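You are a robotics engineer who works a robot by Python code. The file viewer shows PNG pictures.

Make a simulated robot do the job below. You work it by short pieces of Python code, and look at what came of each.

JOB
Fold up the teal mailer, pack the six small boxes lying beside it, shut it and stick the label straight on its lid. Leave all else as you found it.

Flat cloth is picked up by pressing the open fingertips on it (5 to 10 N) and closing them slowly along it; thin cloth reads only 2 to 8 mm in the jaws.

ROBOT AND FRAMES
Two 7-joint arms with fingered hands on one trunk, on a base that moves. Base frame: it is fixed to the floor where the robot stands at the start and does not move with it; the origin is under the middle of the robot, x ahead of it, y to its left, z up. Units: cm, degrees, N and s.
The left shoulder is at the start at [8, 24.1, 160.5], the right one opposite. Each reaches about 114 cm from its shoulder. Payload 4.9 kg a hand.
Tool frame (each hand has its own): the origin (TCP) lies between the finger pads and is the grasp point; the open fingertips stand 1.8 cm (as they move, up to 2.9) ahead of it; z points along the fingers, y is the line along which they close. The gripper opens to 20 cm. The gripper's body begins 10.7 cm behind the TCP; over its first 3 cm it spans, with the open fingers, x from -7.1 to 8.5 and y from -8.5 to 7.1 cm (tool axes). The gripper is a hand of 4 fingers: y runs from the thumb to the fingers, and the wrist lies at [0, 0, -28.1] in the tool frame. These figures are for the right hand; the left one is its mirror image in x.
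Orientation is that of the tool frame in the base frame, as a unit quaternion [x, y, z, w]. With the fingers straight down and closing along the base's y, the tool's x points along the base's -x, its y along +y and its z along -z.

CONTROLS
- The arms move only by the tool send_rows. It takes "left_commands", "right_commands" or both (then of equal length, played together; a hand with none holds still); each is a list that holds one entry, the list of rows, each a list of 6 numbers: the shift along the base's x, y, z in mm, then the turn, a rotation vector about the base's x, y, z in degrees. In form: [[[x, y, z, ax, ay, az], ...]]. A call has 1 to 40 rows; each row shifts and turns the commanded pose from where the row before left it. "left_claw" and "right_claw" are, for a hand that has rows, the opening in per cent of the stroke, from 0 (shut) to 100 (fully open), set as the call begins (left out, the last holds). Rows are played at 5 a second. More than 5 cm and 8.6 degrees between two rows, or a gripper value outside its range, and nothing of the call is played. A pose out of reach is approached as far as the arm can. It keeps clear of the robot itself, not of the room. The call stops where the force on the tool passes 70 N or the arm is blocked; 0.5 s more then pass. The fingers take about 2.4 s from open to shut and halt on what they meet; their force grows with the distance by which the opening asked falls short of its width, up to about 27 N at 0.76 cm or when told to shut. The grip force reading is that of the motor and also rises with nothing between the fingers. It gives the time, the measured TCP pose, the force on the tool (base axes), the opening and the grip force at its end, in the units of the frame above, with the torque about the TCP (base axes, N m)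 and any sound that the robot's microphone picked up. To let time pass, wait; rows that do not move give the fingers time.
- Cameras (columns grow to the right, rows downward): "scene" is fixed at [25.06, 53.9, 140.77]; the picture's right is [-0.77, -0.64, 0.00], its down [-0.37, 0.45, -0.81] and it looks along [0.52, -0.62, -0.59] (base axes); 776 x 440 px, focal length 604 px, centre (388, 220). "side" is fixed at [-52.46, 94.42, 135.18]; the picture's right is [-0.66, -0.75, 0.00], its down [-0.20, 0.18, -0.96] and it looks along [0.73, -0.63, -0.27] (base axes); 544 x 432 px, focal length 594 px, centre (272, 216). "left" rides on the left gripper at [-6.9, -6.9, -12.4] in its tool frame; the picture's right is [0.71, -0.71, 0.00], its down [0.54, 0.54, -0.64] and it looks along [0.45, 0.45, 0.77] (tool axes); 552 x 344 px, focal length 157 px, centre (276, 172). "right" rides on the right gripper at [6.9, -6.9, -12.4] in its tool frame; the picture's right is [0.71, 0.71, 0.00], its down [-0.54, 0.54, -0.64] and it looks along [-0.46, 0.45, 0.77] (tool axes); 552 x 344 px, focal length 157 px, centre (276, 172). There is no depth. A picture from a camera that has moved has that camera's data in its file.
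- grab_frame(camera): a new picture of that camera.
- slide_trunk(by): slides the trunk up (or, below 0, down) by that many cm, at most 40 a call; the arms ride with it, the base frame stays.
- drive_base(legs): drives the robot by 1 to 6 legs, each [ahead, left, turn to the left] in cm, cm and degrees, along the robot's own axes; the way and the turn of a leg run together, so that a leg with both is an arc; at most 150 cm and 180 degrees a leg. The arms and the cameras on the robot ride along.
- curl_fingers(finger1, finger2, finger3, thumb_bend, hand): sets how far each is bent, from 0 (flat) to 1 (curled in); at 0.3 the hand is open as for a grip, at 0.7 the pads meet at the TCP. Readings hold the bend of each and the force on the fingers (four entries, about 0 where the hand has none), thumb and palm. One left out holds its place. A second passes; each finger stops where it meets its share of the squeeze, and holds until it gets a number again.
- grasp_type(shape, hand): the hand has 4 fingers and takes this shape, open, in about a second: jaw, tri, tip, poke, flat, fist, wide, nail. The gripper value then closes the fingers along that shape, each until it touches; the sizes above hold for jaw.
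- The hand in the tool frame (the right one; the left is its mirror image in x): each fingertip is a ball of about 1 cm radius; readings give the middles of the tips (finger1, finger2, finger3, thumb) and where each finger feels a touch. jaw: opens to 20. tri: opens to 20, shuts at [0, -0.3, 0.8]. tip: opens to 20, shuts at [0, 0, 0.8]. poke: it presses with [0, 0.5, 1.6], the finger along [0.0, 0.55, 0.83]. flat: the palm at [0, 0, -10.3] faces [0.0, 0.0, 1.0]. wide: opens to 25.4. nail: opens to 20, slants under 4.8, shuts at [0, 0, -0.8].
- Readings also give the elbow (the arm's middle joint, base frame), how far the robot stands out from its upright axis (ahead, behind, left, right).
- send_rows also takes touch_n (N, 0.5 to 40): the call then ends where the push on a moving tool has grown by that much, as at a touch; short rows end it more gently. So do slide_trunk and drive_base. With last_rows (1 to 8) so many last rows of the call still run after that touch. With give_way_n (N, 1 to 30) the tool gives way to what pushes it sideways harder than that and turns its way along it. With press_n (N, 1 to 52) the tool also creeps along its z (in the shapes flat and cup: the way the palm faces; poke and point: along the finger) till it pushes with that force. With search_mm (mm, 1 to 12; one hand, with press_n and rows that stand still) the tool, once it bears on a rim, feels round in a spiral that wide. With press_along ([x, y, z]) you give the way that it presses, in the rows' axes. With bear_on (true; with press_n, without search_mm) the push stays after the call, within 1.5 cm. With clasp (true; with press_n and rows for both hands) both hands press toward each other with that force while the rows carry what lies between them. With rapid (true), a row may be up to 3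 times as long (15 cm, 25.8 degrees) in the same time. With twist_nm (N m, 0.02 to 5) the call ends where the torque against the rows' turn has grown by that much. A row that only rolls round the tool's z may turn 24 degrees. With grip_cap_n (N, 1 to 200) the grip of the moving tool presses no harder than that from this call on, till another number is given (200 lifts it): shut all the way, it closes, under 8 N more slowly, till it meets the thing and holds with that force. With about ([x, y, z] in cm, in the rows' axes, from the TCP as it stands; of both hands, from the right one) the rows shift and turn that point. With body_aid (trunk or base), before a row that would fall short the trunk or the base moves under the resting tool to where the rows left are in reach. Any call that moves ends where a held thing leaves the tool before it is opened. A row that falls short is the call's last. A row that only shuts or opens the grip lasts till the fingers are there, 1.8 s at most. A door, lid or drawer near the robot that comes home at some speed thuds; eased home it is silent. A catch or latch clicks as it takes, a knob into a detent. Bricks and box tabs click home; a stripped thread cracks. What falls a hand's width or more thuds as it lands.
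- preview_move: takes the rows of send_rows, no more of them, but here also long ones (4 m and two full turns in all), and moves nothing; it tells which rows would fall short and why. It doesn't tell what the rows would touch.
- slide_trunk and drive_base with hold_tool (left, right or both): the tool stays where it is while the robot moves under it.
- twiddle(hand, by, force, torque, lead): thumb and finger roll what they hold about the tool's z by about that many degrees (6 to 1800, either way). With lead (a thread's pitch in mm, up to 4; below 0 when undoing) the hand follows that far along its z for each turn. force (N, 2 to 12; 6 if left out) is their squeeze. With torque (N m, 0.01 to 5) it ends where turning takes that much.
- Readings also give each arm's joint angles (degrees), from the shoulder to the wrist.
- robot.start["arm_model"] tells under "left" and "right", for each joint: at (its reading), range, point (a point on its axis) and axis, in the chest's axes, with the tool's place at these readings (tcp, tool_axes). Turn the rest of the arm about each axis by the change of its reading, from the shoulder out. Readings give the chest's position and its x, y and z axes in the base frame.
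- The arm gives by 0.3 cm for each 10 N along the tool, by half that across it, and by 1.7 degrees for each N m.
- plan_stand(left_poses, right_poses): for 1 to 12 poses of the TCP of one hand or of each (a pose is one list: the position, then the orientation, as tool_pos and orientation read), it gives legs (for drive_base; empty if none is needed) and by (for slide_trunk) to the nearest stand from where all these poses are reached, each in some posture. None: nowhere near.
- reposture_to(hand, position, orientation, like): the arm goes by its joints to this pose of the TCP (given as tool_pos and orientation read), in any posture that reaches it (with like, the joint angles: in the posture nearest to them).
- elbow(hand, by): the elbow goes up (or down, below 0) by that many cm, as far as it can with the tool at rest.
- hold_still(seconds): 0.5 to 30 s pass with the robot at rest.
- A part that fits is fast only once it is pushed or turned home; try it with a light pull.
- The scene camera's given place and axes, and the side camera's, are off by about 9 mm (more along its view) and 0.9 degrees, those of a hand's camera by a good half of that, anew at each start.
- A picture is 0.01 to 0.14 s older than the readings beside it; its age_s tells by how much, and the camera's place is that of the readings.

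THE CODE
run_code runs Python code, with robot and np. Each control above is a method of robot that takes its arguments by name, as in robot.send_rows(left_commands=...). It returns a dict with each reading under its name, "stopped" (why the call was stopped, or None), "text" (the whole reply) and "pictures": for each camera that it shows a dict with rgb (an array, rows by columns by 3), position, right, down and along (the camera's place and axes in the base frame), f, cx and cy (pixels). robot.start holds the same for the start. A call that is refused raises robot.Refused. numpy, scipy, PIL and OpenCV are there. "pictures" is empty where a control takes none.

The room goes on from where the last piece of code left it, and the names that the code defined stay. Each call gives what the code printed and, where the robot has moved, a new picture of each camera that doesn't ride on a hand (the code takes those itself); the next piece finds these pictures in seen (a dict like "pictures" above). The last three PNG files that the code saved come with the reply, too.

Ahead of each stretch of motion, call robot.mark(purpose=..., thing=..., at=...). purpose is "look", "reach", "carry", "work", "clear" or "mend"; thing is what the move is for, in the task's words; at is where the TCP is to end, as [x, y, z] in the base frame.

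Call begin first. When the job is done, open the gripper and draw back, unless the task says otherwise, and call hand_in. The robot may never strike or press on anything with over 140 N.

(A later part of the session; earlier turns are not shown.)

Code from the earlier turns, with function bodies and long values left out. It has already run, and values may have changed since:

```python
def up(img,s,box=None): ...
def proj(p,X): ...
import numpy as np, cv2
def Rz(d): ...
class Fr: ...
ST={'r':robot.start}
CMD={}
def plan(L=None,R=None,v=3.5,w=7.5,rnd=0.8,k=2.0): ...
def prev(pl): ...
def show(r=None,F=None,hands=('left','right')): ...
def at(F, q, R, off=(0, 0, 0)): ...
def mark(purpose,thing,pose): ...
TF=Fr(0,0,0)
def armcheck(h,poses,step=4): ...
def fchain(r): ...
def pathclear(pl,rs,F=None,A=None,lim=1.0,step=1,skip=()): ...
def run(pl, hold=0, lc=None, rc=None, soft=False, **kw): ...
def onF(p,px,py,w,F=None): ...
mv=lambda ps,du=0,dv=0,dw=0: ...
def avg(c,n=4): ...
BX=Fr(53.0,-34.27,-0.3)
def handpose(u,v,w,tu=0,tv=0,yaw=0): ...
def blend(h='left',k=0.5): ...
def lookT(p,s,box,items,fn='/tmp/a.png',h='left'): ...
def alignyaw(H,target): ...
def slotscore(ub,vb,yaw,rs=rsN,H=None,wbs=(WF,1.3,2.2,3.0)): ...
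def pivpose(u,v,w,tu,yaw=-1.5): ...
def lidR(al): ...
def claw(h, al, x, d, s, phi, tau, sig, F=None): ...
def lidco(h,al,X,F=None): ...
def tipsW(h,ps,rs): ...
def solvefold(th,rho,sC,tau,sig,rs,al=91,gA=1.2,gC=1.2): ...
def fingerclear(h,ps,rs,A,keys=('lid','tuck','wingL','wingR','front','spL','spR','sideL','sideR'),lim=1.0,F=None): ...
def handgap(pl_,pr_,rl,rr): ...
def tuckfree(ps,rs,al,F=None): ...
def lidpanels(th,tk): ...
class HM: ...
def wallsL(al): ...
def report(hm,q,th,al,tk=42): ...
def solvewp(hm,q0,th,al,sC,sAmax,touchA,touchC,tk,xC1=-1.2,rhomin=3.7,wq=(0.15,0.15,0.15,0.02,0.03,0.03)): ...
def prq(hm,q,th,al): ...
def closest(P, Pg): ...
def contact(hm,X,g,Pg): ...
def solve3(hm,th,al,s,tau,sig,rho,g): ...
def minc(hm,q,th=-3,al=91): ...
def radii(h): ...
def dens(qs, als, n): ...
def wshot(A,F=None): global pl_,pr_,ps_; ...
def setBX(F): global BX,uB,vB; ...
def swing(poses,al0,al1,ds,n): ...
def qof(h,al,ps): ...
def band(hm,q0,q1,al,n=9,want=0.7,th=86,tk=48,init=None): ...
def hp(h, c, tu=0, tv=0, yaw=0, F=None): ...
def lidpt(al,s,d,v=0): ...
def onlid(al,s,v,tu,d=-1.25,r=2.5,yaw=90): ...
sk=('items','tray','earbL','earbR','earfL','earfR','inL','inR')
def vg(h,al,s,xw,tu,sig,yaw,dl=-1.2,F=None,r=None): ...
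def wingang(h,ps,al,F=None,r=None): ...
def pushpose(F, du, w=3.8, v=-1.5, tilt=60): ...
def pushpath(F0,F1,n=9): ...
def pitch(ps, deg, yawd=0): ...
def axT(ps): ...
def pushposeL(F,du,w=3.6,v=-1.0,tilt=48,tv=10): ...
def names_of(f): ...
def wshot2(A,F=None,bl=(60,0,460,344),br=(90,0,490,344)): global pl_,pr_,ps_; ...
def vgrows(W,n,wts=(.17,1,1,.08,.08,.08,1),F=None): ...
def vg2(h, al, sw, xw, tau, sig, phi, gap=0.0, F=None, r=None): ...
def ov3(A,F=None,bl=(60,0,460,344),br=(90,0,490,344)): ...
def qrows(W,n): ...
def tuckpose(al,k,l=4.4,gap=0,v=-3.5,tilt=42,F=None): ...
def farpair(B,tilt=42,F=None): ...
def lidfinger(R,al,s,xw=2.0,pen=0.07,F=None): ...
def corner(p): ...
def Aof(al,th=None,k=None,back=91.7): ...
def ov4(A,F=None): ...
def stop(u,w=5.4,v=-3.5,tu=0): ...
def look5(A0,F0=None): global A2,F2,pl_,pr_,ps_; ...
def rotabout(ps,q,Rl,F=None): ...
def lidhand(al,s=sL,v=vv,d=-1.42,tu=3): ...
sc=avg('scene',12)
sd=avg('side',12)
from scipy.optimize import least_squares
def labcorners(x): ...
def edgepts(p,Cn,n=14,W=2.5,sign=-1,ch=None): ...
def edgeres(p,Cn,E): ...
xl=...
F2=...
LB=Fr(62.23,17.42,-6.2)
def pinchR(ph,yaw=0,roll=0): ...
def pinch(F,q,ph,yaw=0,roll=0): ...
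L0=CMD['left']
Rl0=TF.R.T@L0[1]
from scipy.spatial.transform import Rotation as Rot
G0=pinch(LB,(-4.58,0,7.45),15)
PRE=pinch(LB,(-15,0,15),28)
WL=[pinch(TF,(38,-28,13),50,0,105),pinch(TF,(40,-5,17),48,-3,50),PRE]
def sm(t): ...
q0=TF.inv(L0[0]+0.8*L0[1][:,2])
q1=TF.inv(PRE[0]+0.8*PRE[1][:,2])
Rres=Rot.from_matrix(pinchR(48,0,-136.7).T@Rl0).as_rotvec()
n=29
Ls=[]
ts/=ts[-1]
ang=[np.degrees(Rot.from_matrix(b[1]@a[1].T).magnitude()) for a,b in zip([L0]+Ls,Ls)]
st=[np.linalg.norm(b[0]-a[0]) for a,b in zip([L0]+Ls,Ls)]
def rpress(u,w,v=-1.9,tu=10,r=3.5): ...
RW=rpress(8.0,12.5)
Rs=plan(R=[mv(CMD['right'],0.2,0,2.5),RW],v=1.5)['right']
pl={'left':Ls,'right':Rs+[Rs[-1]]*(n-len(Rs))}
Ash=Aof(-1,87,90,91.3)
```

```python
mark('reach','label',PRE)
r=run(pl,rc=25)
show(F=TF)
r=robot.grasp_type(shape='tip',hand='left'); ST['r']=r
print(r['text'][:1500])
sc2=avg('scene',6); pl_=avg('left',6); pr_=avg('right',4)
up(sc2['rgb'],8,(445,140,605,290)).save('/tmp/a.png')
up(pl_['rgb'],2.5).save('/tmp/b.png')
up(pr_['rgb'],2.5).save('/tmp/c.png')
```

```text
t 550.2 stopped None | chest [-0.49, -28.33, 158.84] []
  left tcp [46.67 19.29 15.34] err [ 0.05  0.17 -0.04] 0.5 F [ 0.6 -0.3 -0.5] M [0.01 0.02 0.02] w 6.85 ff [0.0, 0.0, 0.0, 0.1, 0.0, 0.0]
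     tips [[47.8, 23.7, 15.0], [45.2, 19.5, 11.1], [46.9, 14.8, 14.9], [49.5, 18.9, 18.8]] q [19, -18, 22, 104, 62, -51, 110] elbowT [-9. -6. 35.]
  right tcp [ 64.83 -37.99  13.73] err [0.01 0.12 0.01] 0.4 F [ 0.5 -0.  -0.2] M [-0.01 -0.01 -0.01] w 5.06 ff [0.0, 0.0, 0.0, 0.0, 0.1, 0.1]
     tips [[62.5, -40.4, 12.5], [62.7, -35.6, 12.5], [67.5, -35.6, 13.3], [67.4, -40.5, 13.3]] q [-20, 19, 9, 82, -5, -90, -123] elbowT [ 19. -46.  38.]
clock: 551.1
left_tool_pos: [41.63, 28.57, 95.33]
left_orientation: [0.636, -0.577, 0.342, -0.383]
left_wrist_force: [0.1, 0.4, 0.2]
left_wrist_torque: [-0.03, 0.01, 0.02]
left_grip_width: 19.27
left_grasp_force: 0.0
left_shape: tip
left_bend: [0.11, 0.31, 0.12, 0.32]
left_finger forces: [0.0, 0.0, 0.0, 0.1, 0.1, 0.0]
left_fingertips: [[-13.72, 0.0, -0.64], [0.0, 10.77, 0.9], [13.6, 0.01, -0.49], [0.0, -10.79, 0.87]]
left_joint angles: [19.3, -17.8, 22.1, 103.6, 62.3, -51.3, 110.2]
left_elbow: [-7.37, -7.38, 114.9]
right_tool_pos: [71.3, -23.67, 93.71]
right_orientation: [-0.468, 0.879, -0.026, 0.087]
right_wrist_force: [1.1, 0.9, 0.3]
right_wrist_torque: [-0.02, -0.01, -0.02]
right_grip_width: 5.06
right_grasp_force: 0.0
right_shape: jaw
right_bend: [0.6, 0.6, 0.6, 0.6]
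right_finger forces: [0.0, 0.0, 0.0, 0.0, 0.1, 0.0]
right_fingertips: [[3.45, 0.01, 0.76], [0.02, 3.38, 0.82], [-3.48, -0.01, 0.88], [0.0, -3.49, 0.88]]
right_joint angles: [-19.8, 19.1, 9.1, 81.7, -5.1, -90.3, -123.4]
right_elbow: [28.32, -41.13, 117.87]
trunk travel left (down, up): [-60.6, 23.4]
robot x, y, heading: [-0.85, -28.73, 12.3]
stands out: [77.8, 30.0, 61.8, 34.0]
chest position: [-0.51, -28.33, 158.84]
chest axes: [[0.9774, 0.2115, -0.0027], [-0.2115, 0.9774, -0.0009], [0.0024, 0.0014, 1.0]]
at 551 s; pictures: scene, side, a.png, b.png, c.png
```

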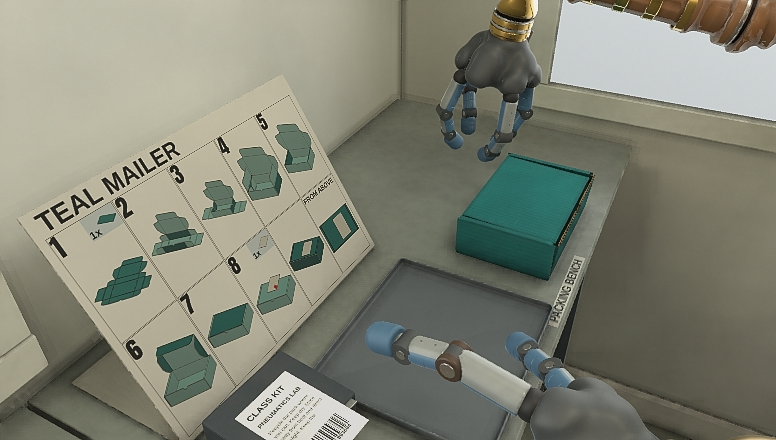

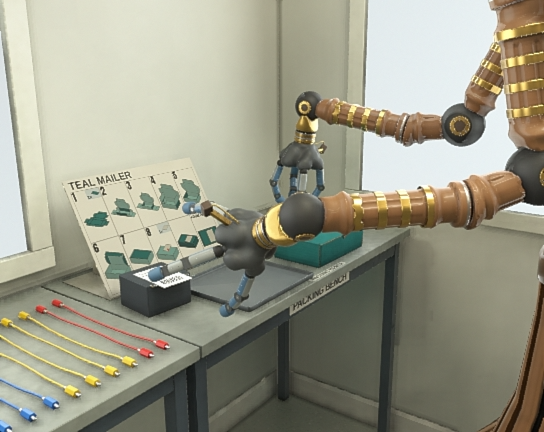

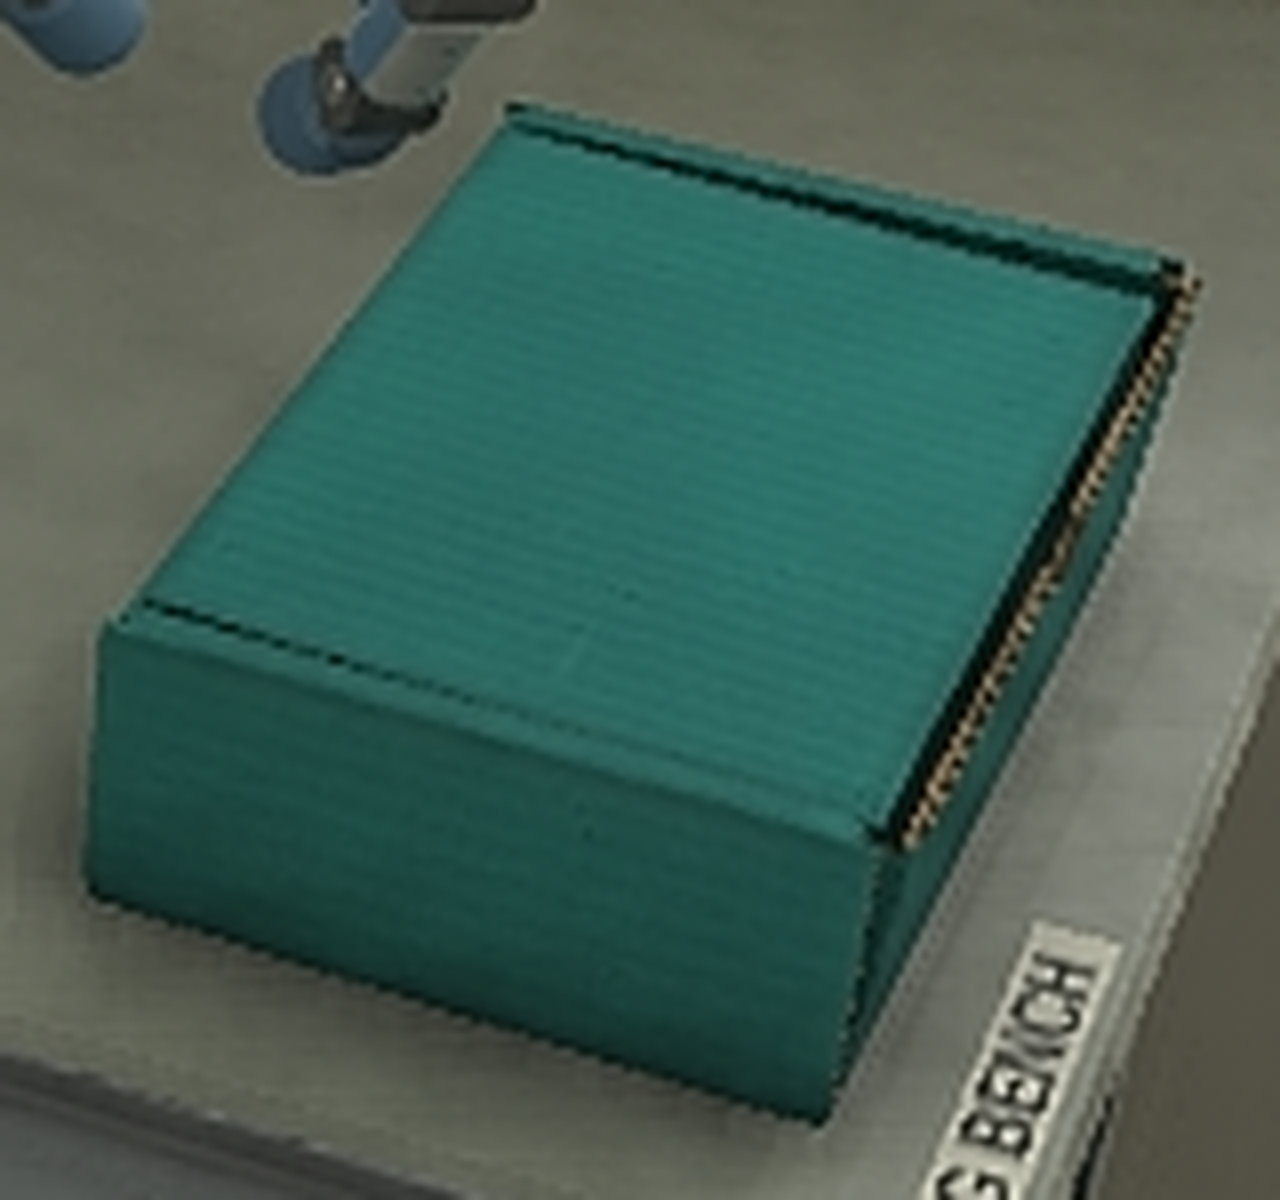

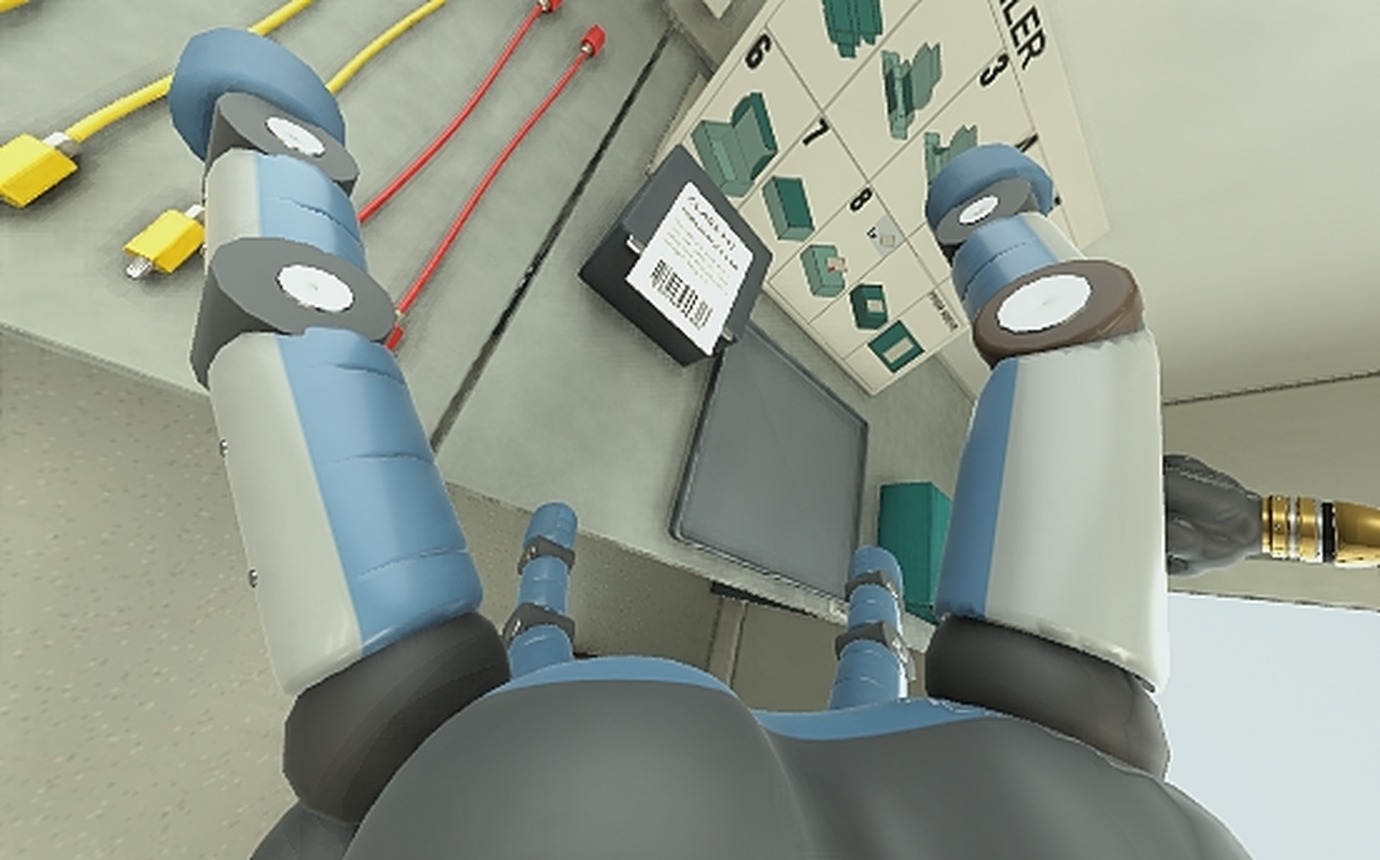

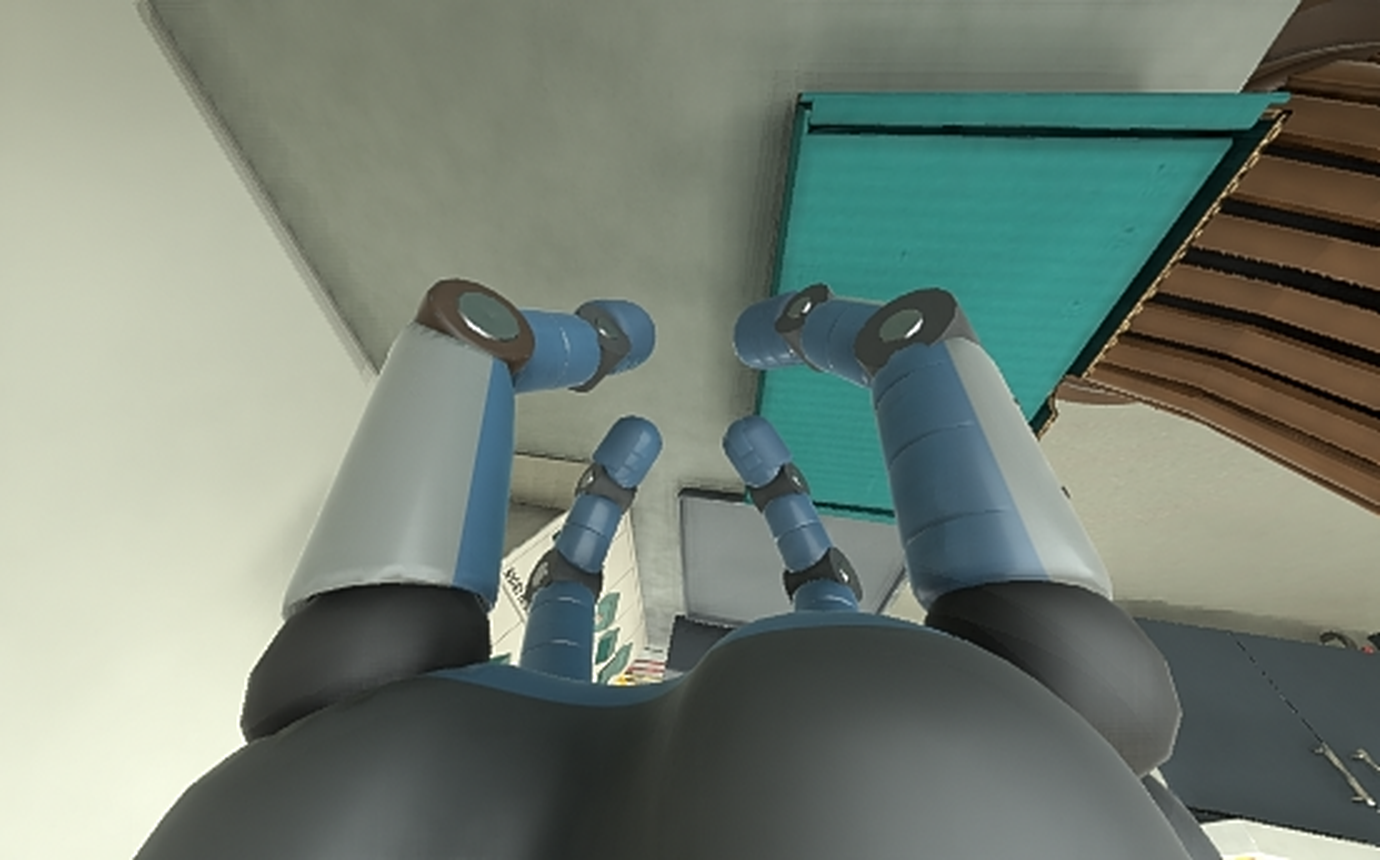

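```python
from PIL import ImageDraw
def drawpoly(p,polys,s,box,cols=('red','yellow','cyan','magenta')):
    im=up(p['rgb'],s,box); d=ImageDraw.Draw(im)
    for Pq,c in zip(polys,cols):
        q=(proj(p,Pq)-np.array(box[:2]))*s
        d.line([tuple(x) for x in np.r_[q,q[:1]]],fill=c,width=1)
    return im
def fitlab(pics,x0,Ws=(4,3,2.5,2),prior=None):
    x=np.array(x0,float)
    for Wd in Ws:
        Es=[edgepts(p,labcorners(x),W=Wd) for p in pics]
        so=least_squares(lambda y:np.concatenate([edgeres(p,labcorners(y),E) for p,E in zip(pics,Es)]+([prior(y)] if prior else [])),x,loss='soft_l1',f_scale=0.4); x=so.x
    print(x.round(2),[len(E) for E in Es],np.sqrt(np.mean(so.fun**2)).round(2)); return x
drawpoly(pl_,[labcorners(xl)],12,(225,50,320,152)).save('/tmp/a.png')
x1=fitlab([pl_,sc,sd],xl,prior=lambda y:[y[6]*0.5])
x2=fitlab([pl_],xl,prior=lambda y:[y[6]*5,(y[4]-11.36)*10,(y[5]-7.62)*10])
x3=fitlab([pl_,sc],xl,prior=lambda y:[y[6]*5])
```

```text
[62.26 17.56  7.65 -6.39 11.21  7.79 -1.56] [56, 34, 56] 0.49
[ 6.207e+01  1.778e+01  7.970e+00 -6.340e+00  1.139e+01  7.530e+00
 -2.000e-02] [56] 0.17
[ 6.200e+01  1.772e+01  8.040e+00 -6.780e+00  1.139e+01  7.620e+00
 -1.000e-02] [56, 34] 0.36
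at 551 s; pictures: a.png
```

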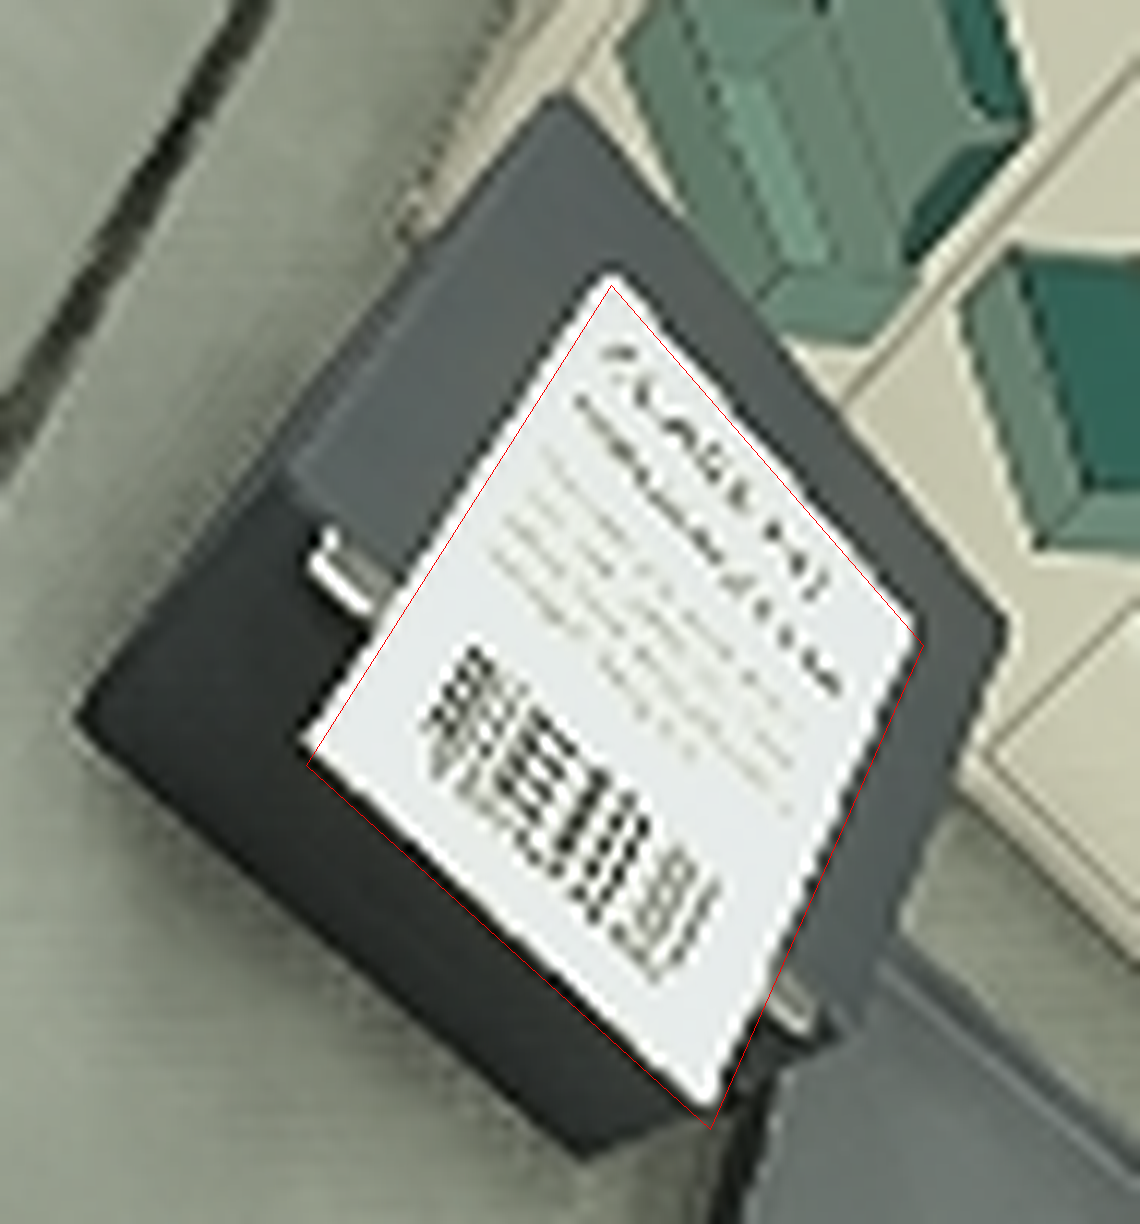

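```python
LB=Fr(62.15,17.65,-6.4)
A1=pinch(LB,(-8.3,0,8.2),15)
n=12; Ls=[]
for t in np.linspace(0,1,n+1)[1:]:
    s=0.3*t+0.7*sm(t)
    Ls.append(pinch(LB,(-15+6.7*s,-0.2*(1-s),15-6.8*s),28-13*s))
mark('reach','label',A1)
r=run({'left':Ls},lc=15)
show(F=LB,hands=('left',))
pl2_=avg('left',6); sc3=avg('scene',6); sd3=avg('side',6)
x4=fitlab([pl_,pl2_],x3,prior=lambda y:[y[6]*1])
drawpoly(pl2_,[labcorners(x4)],6,(190,30,380,210)).save('/tmp/a.png')
up(sd3['rgb'],8,(110,230,260,340)).save('/tmp/b.png')
up(sc3['rgb'],5,(220,320,480,440)).save('/tmp/c.png')
```

```text
t 554.1 stopped None | chest [-0.46, -28.32, 158.84] []
  left tcp [-9.16  0.03  8.43] err [-0.09  0.03  0.02] 0.4 F [ 0.   0.2 -0.2] M [ 0.02  0.03 -0.04] w 3.26 ff [0.0, 0.0, 0.0, 0.0, 0.0, 0.0]
     tips [[-10.4, 14.5, 8.8], [-9.1, 0.1, 5.9], [-10.2, -14.4, 8.7], [-7.7, 0.0, 10.8]] q [21, -8, 20, 78, 92, -46, 76] elbowT [-2. -3. 34.]
[62.51 17.59  7.57 -6.3  11.58  7.66 -0.55] [56, 48] 0.16
at 554 s; pictures: scene, side, a.png, b.png, c.png
```

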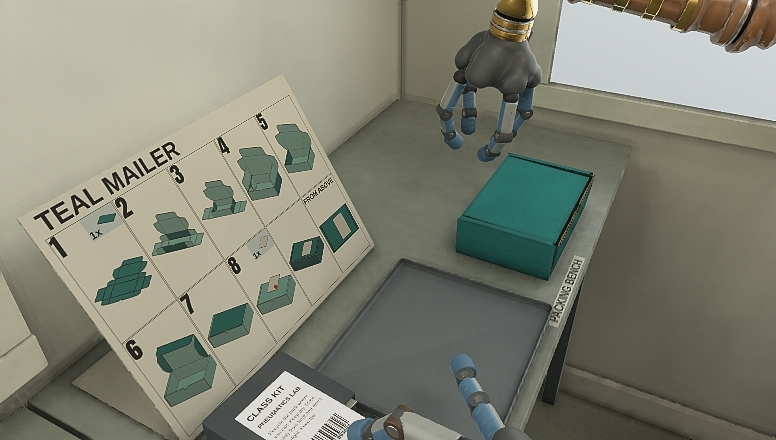

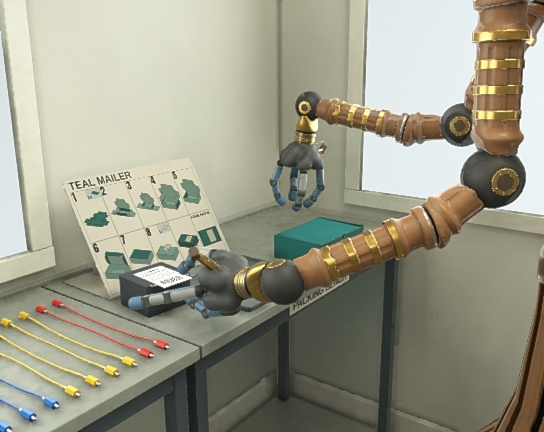

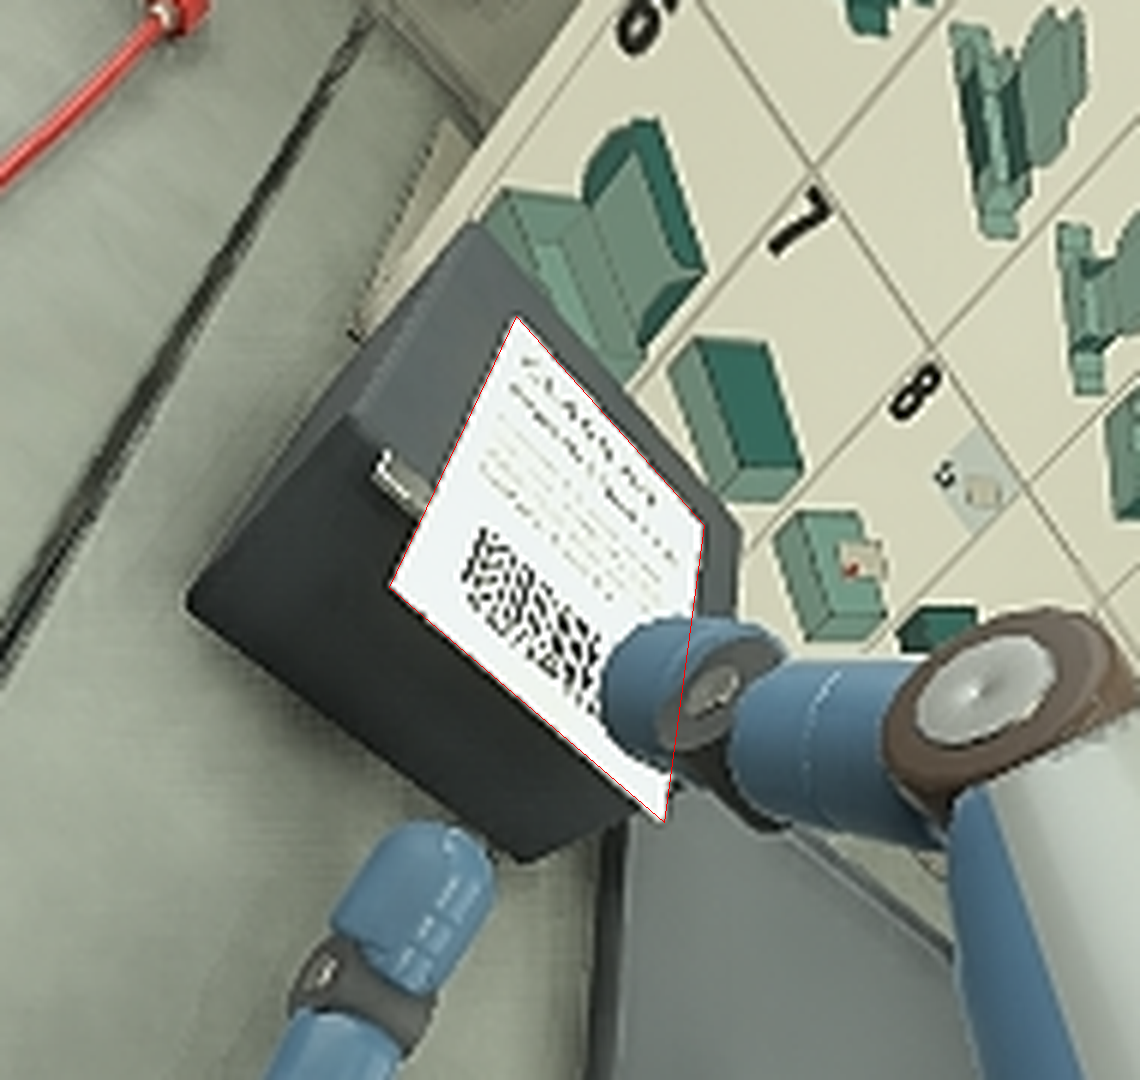

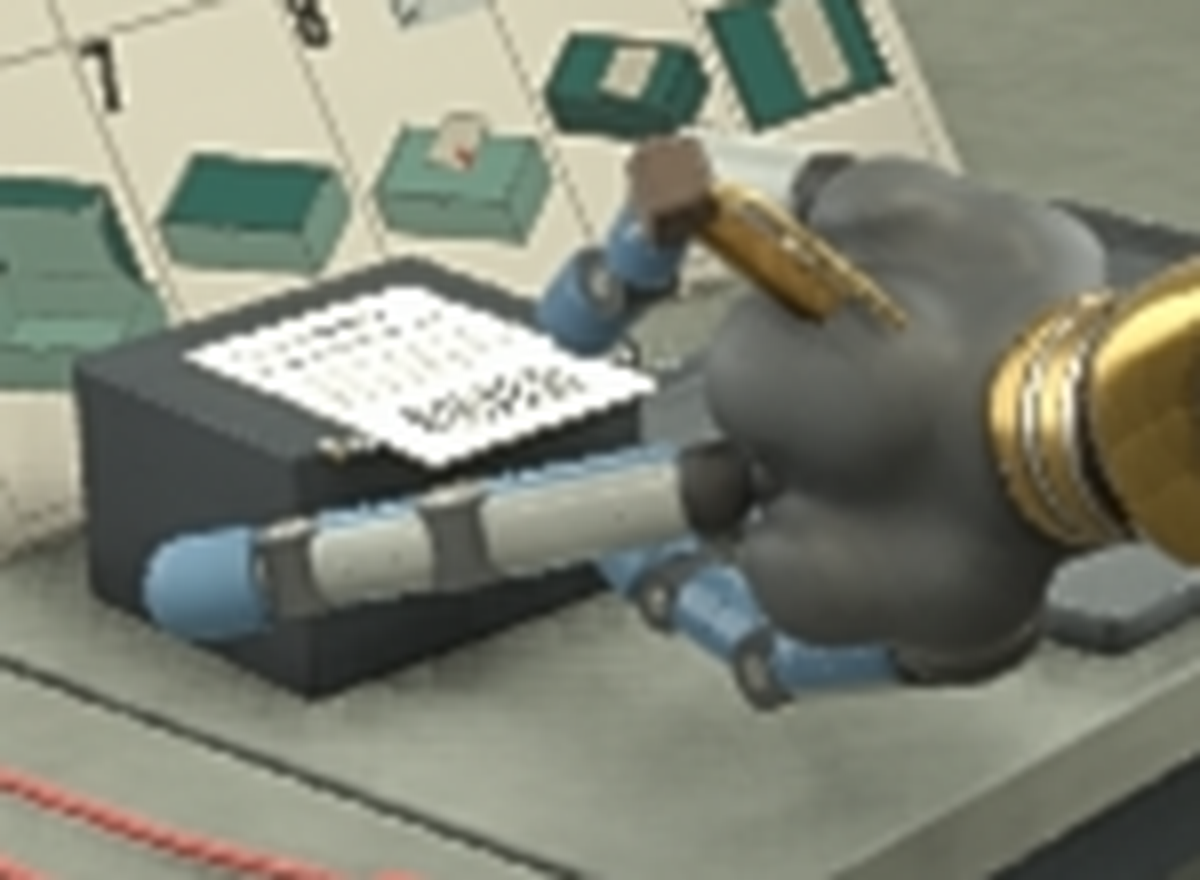

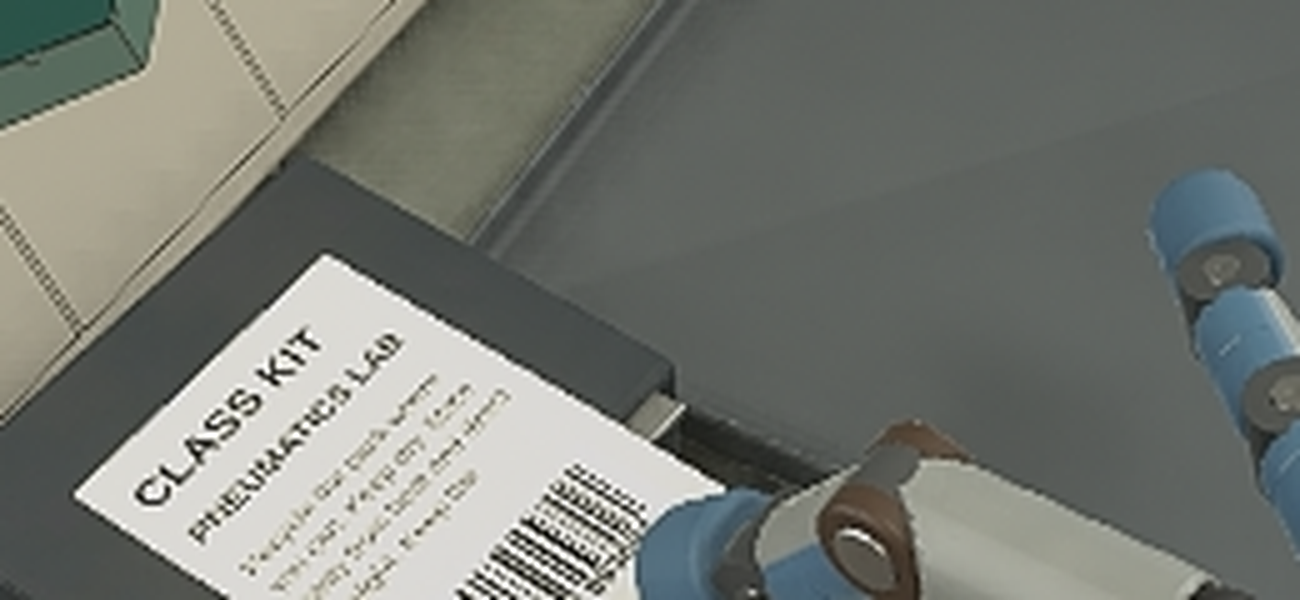

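```python
LB=Fr(62.42,17.58,-6.3)
G0=pinch(LB,(-4.42,0,7.48),15)
q_=LB.inv(CMD['left'][0]+0.8*CMD['left'][1][:,2])
Ls=[pinch(LB,q_+(np.array([-4.42,0,7.48])-q_)*s,15) for s in (0.15,0.42,0.7,0.9,1.0)]
mark('reach','label',G0)
r=run({'left':Ls})
r=run({'left':[G0]*4},lc=0,grip_cap_n=10)
show(F=LB,hands=('left',))
print(r['left_grasp_force'],r['left_fingertips'])
pl3_=avg('left',4); sc3=avg('scene',4); sd3=avg('side',6)
drawpoly(pl3_,[labcorners(x4)],6,(190,30,380,210)).save('/tmp/a.png')
up(sd3['rgb'],10,(110,240,230,330)).save('/tmp/b.png')
up(sc3['rgb'],5,(220,320,480,440)).save('/tmp/c.png')
```

```text
>> ['left_mean force: [0.54, 0.16, 0.44]', 'left_touch: [-, [0.08, -0.05, 0.42], -, [-0.06, -0.24, 0.92]]', 'right_mean force: [-0.03, 0.26, -0.02]']
t 558.0 stopped None | chest [-0.39, -28.37, 158.78] [('left_touch', [None, [0.08, -0.05, 0.42], None, [-0.06, -0.24, 0.92]])]
  left tcp [-5.08 -0.03  7.65] err [ 0.11 -0.03 -0.04] 0.3 F [2.7 1.  2. ] M [ 0.02 -0.07  0.02] w 0.06 ff [0.0, 5.6, 0.0, 0.1, 7.7, 0.1]
     tips [[-5.0, 12.7, 7.7], [-4.6, -0.1, 6.9], [-5.0, -12.6, 7.6], [-4.2, -0.1, 8.3]] q [20, -4, 18, 73, 92, -43, 75] elbowT [ 2. -2. 34.]
9.7 [[-12.71, -0.02, 0.12], [0.04, 0.61, 0.65], [12.58, -0.03, 0.09], [0.05, -0.84, 0.67]]
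at 558 s; pictures: scene, side, a.png, b.png, c.png
```

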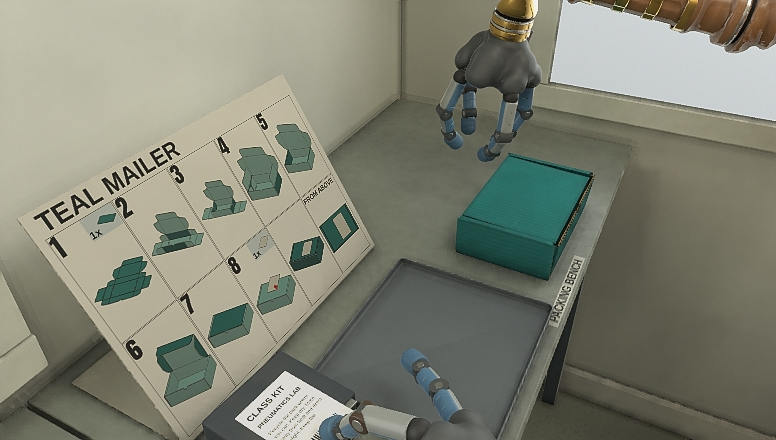

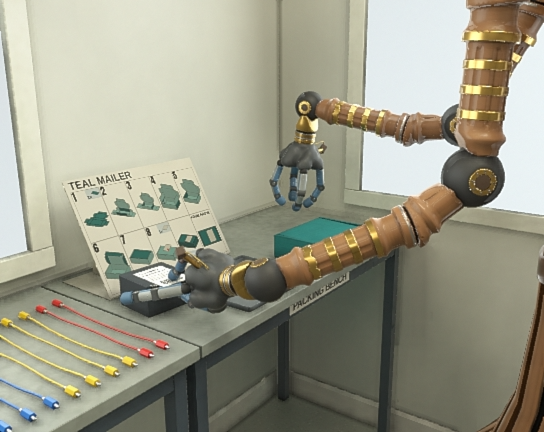

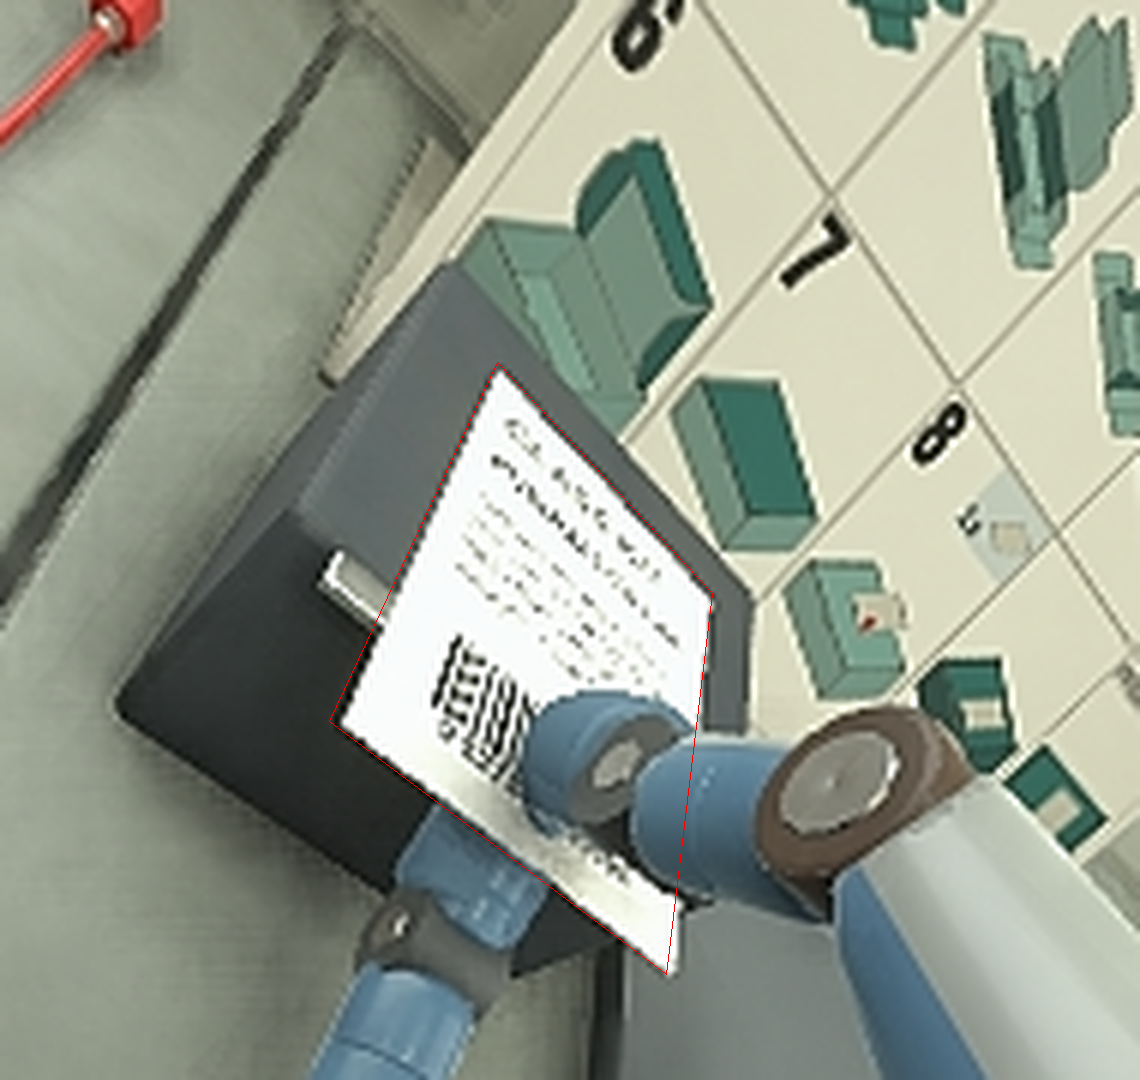

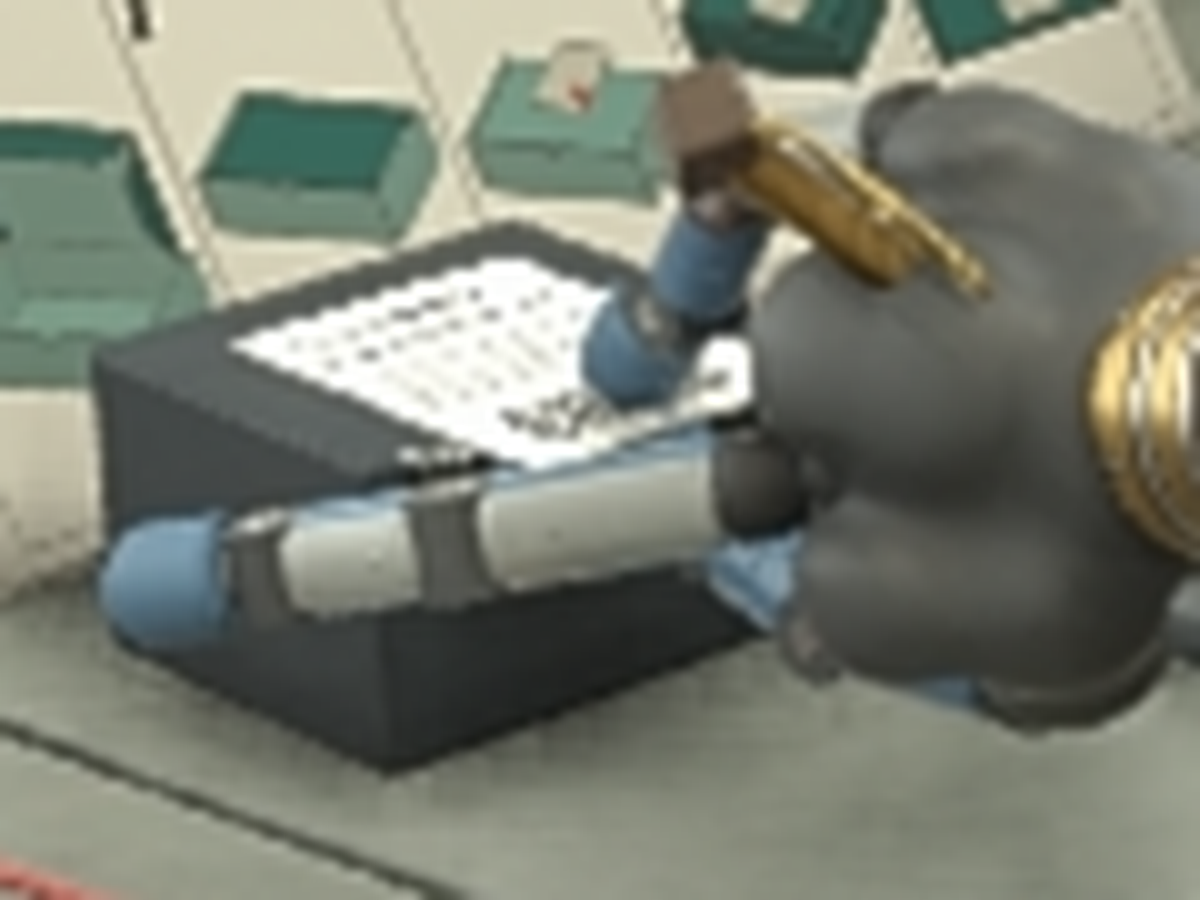

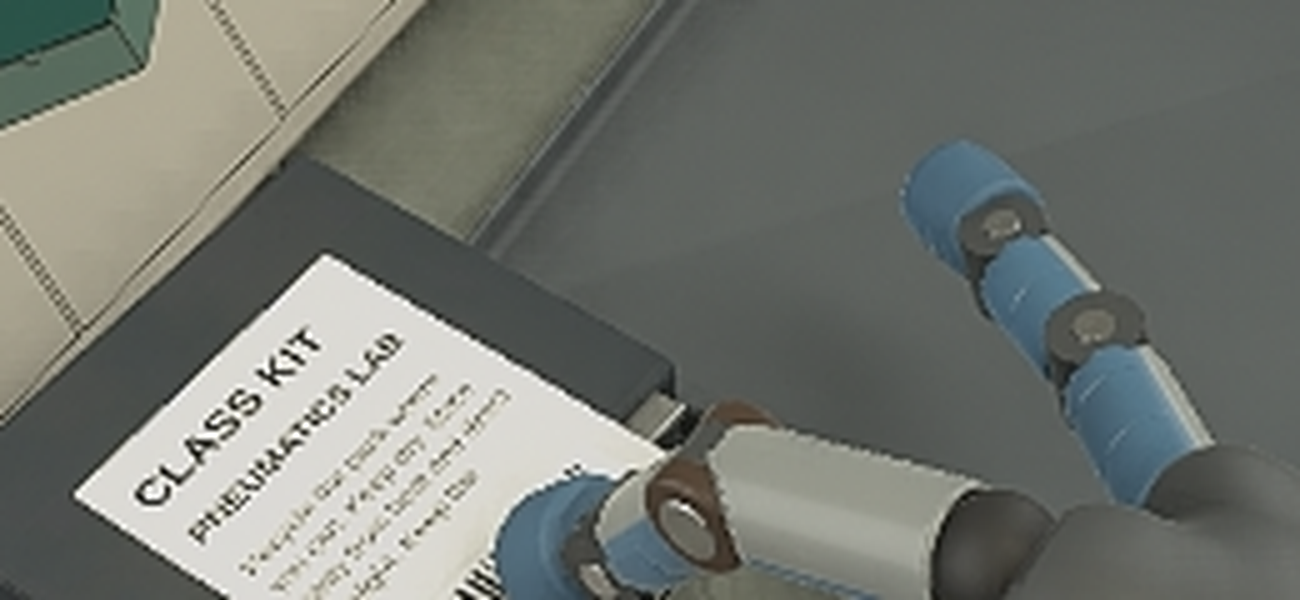

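```python
g=np.array([-4.42,0,7.48])
Ls=[pinch(LB,g+[-0.3*k,0,0.45*k],15-0.8*k) for k in (0.5,1.2,2,3,4,5)]
mark('carry','label',Ls[-1])
r=run({'left':Ls},touch_n=5)
show(F=LB,hands=('left',))
print(r['left_grasp_force'],r['left_fingertips'])
pl3_=avg('left',4); sc3=avg('scene',4); sd3=avg('side',6)
drawpoly(pl3_,[labcorners(x4)],6,(190,30,380,210)).save('/tmp/a.png')
up(sd3['rgb'],10,(110,240,230,330)).save('/tmp/b.png')
up(sc3['rgb'],5,(220,320,480,440)).save('/tmp/c.png')
```

```text
>> ['left_touch: [-, [0.04, -0.06, 0.57], -, [0.04, -0.11, 0.7]]', "stopped in row 3 (left hand): the force on the tool changed by as much as was asked; the commanded pose now lies on the row's line, as far along as the tool got"]
t 559.1 stopped stopped in row 3 (left hand): the force on the tool changed by as much as was asked; the commanded pose now lies on the row's line, as far along as the tool got | chest [-0.41, -28.36, 158.78] [('left_touch', [None, [0.04, -0.06, 0.57], None, [0.04, -0.11, 0.7]])]
  left tcp [-5.35 -0.18  7.96] err [0. 0. 0.] 0.0 F [-0.2 -1.   0.2] M [ 0.03 -0.02  0.02] w 0.06 ff [0.0, 7.5, 0.0, 0.0, 7.8, 0.0]
     tips [[-4.8, 11.6, 7.7], [-4.9, -0.2, 7.2], [-4.7, -11.8, 7.8], [-4.5, -0.2, 8.6]] q [20, -5, 18, 73, 93, -43, 74] elbowT [ 1. -3. 34.]
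10.3 [[-11.75, 0.06, 0.68], [0.04, 0.61, 0.65], [11.61, 0.02, 0.58], [0.05, -0.84, 0.67]]
at 559 s; pictures: scene, side, a.png, b.png, c.png
```

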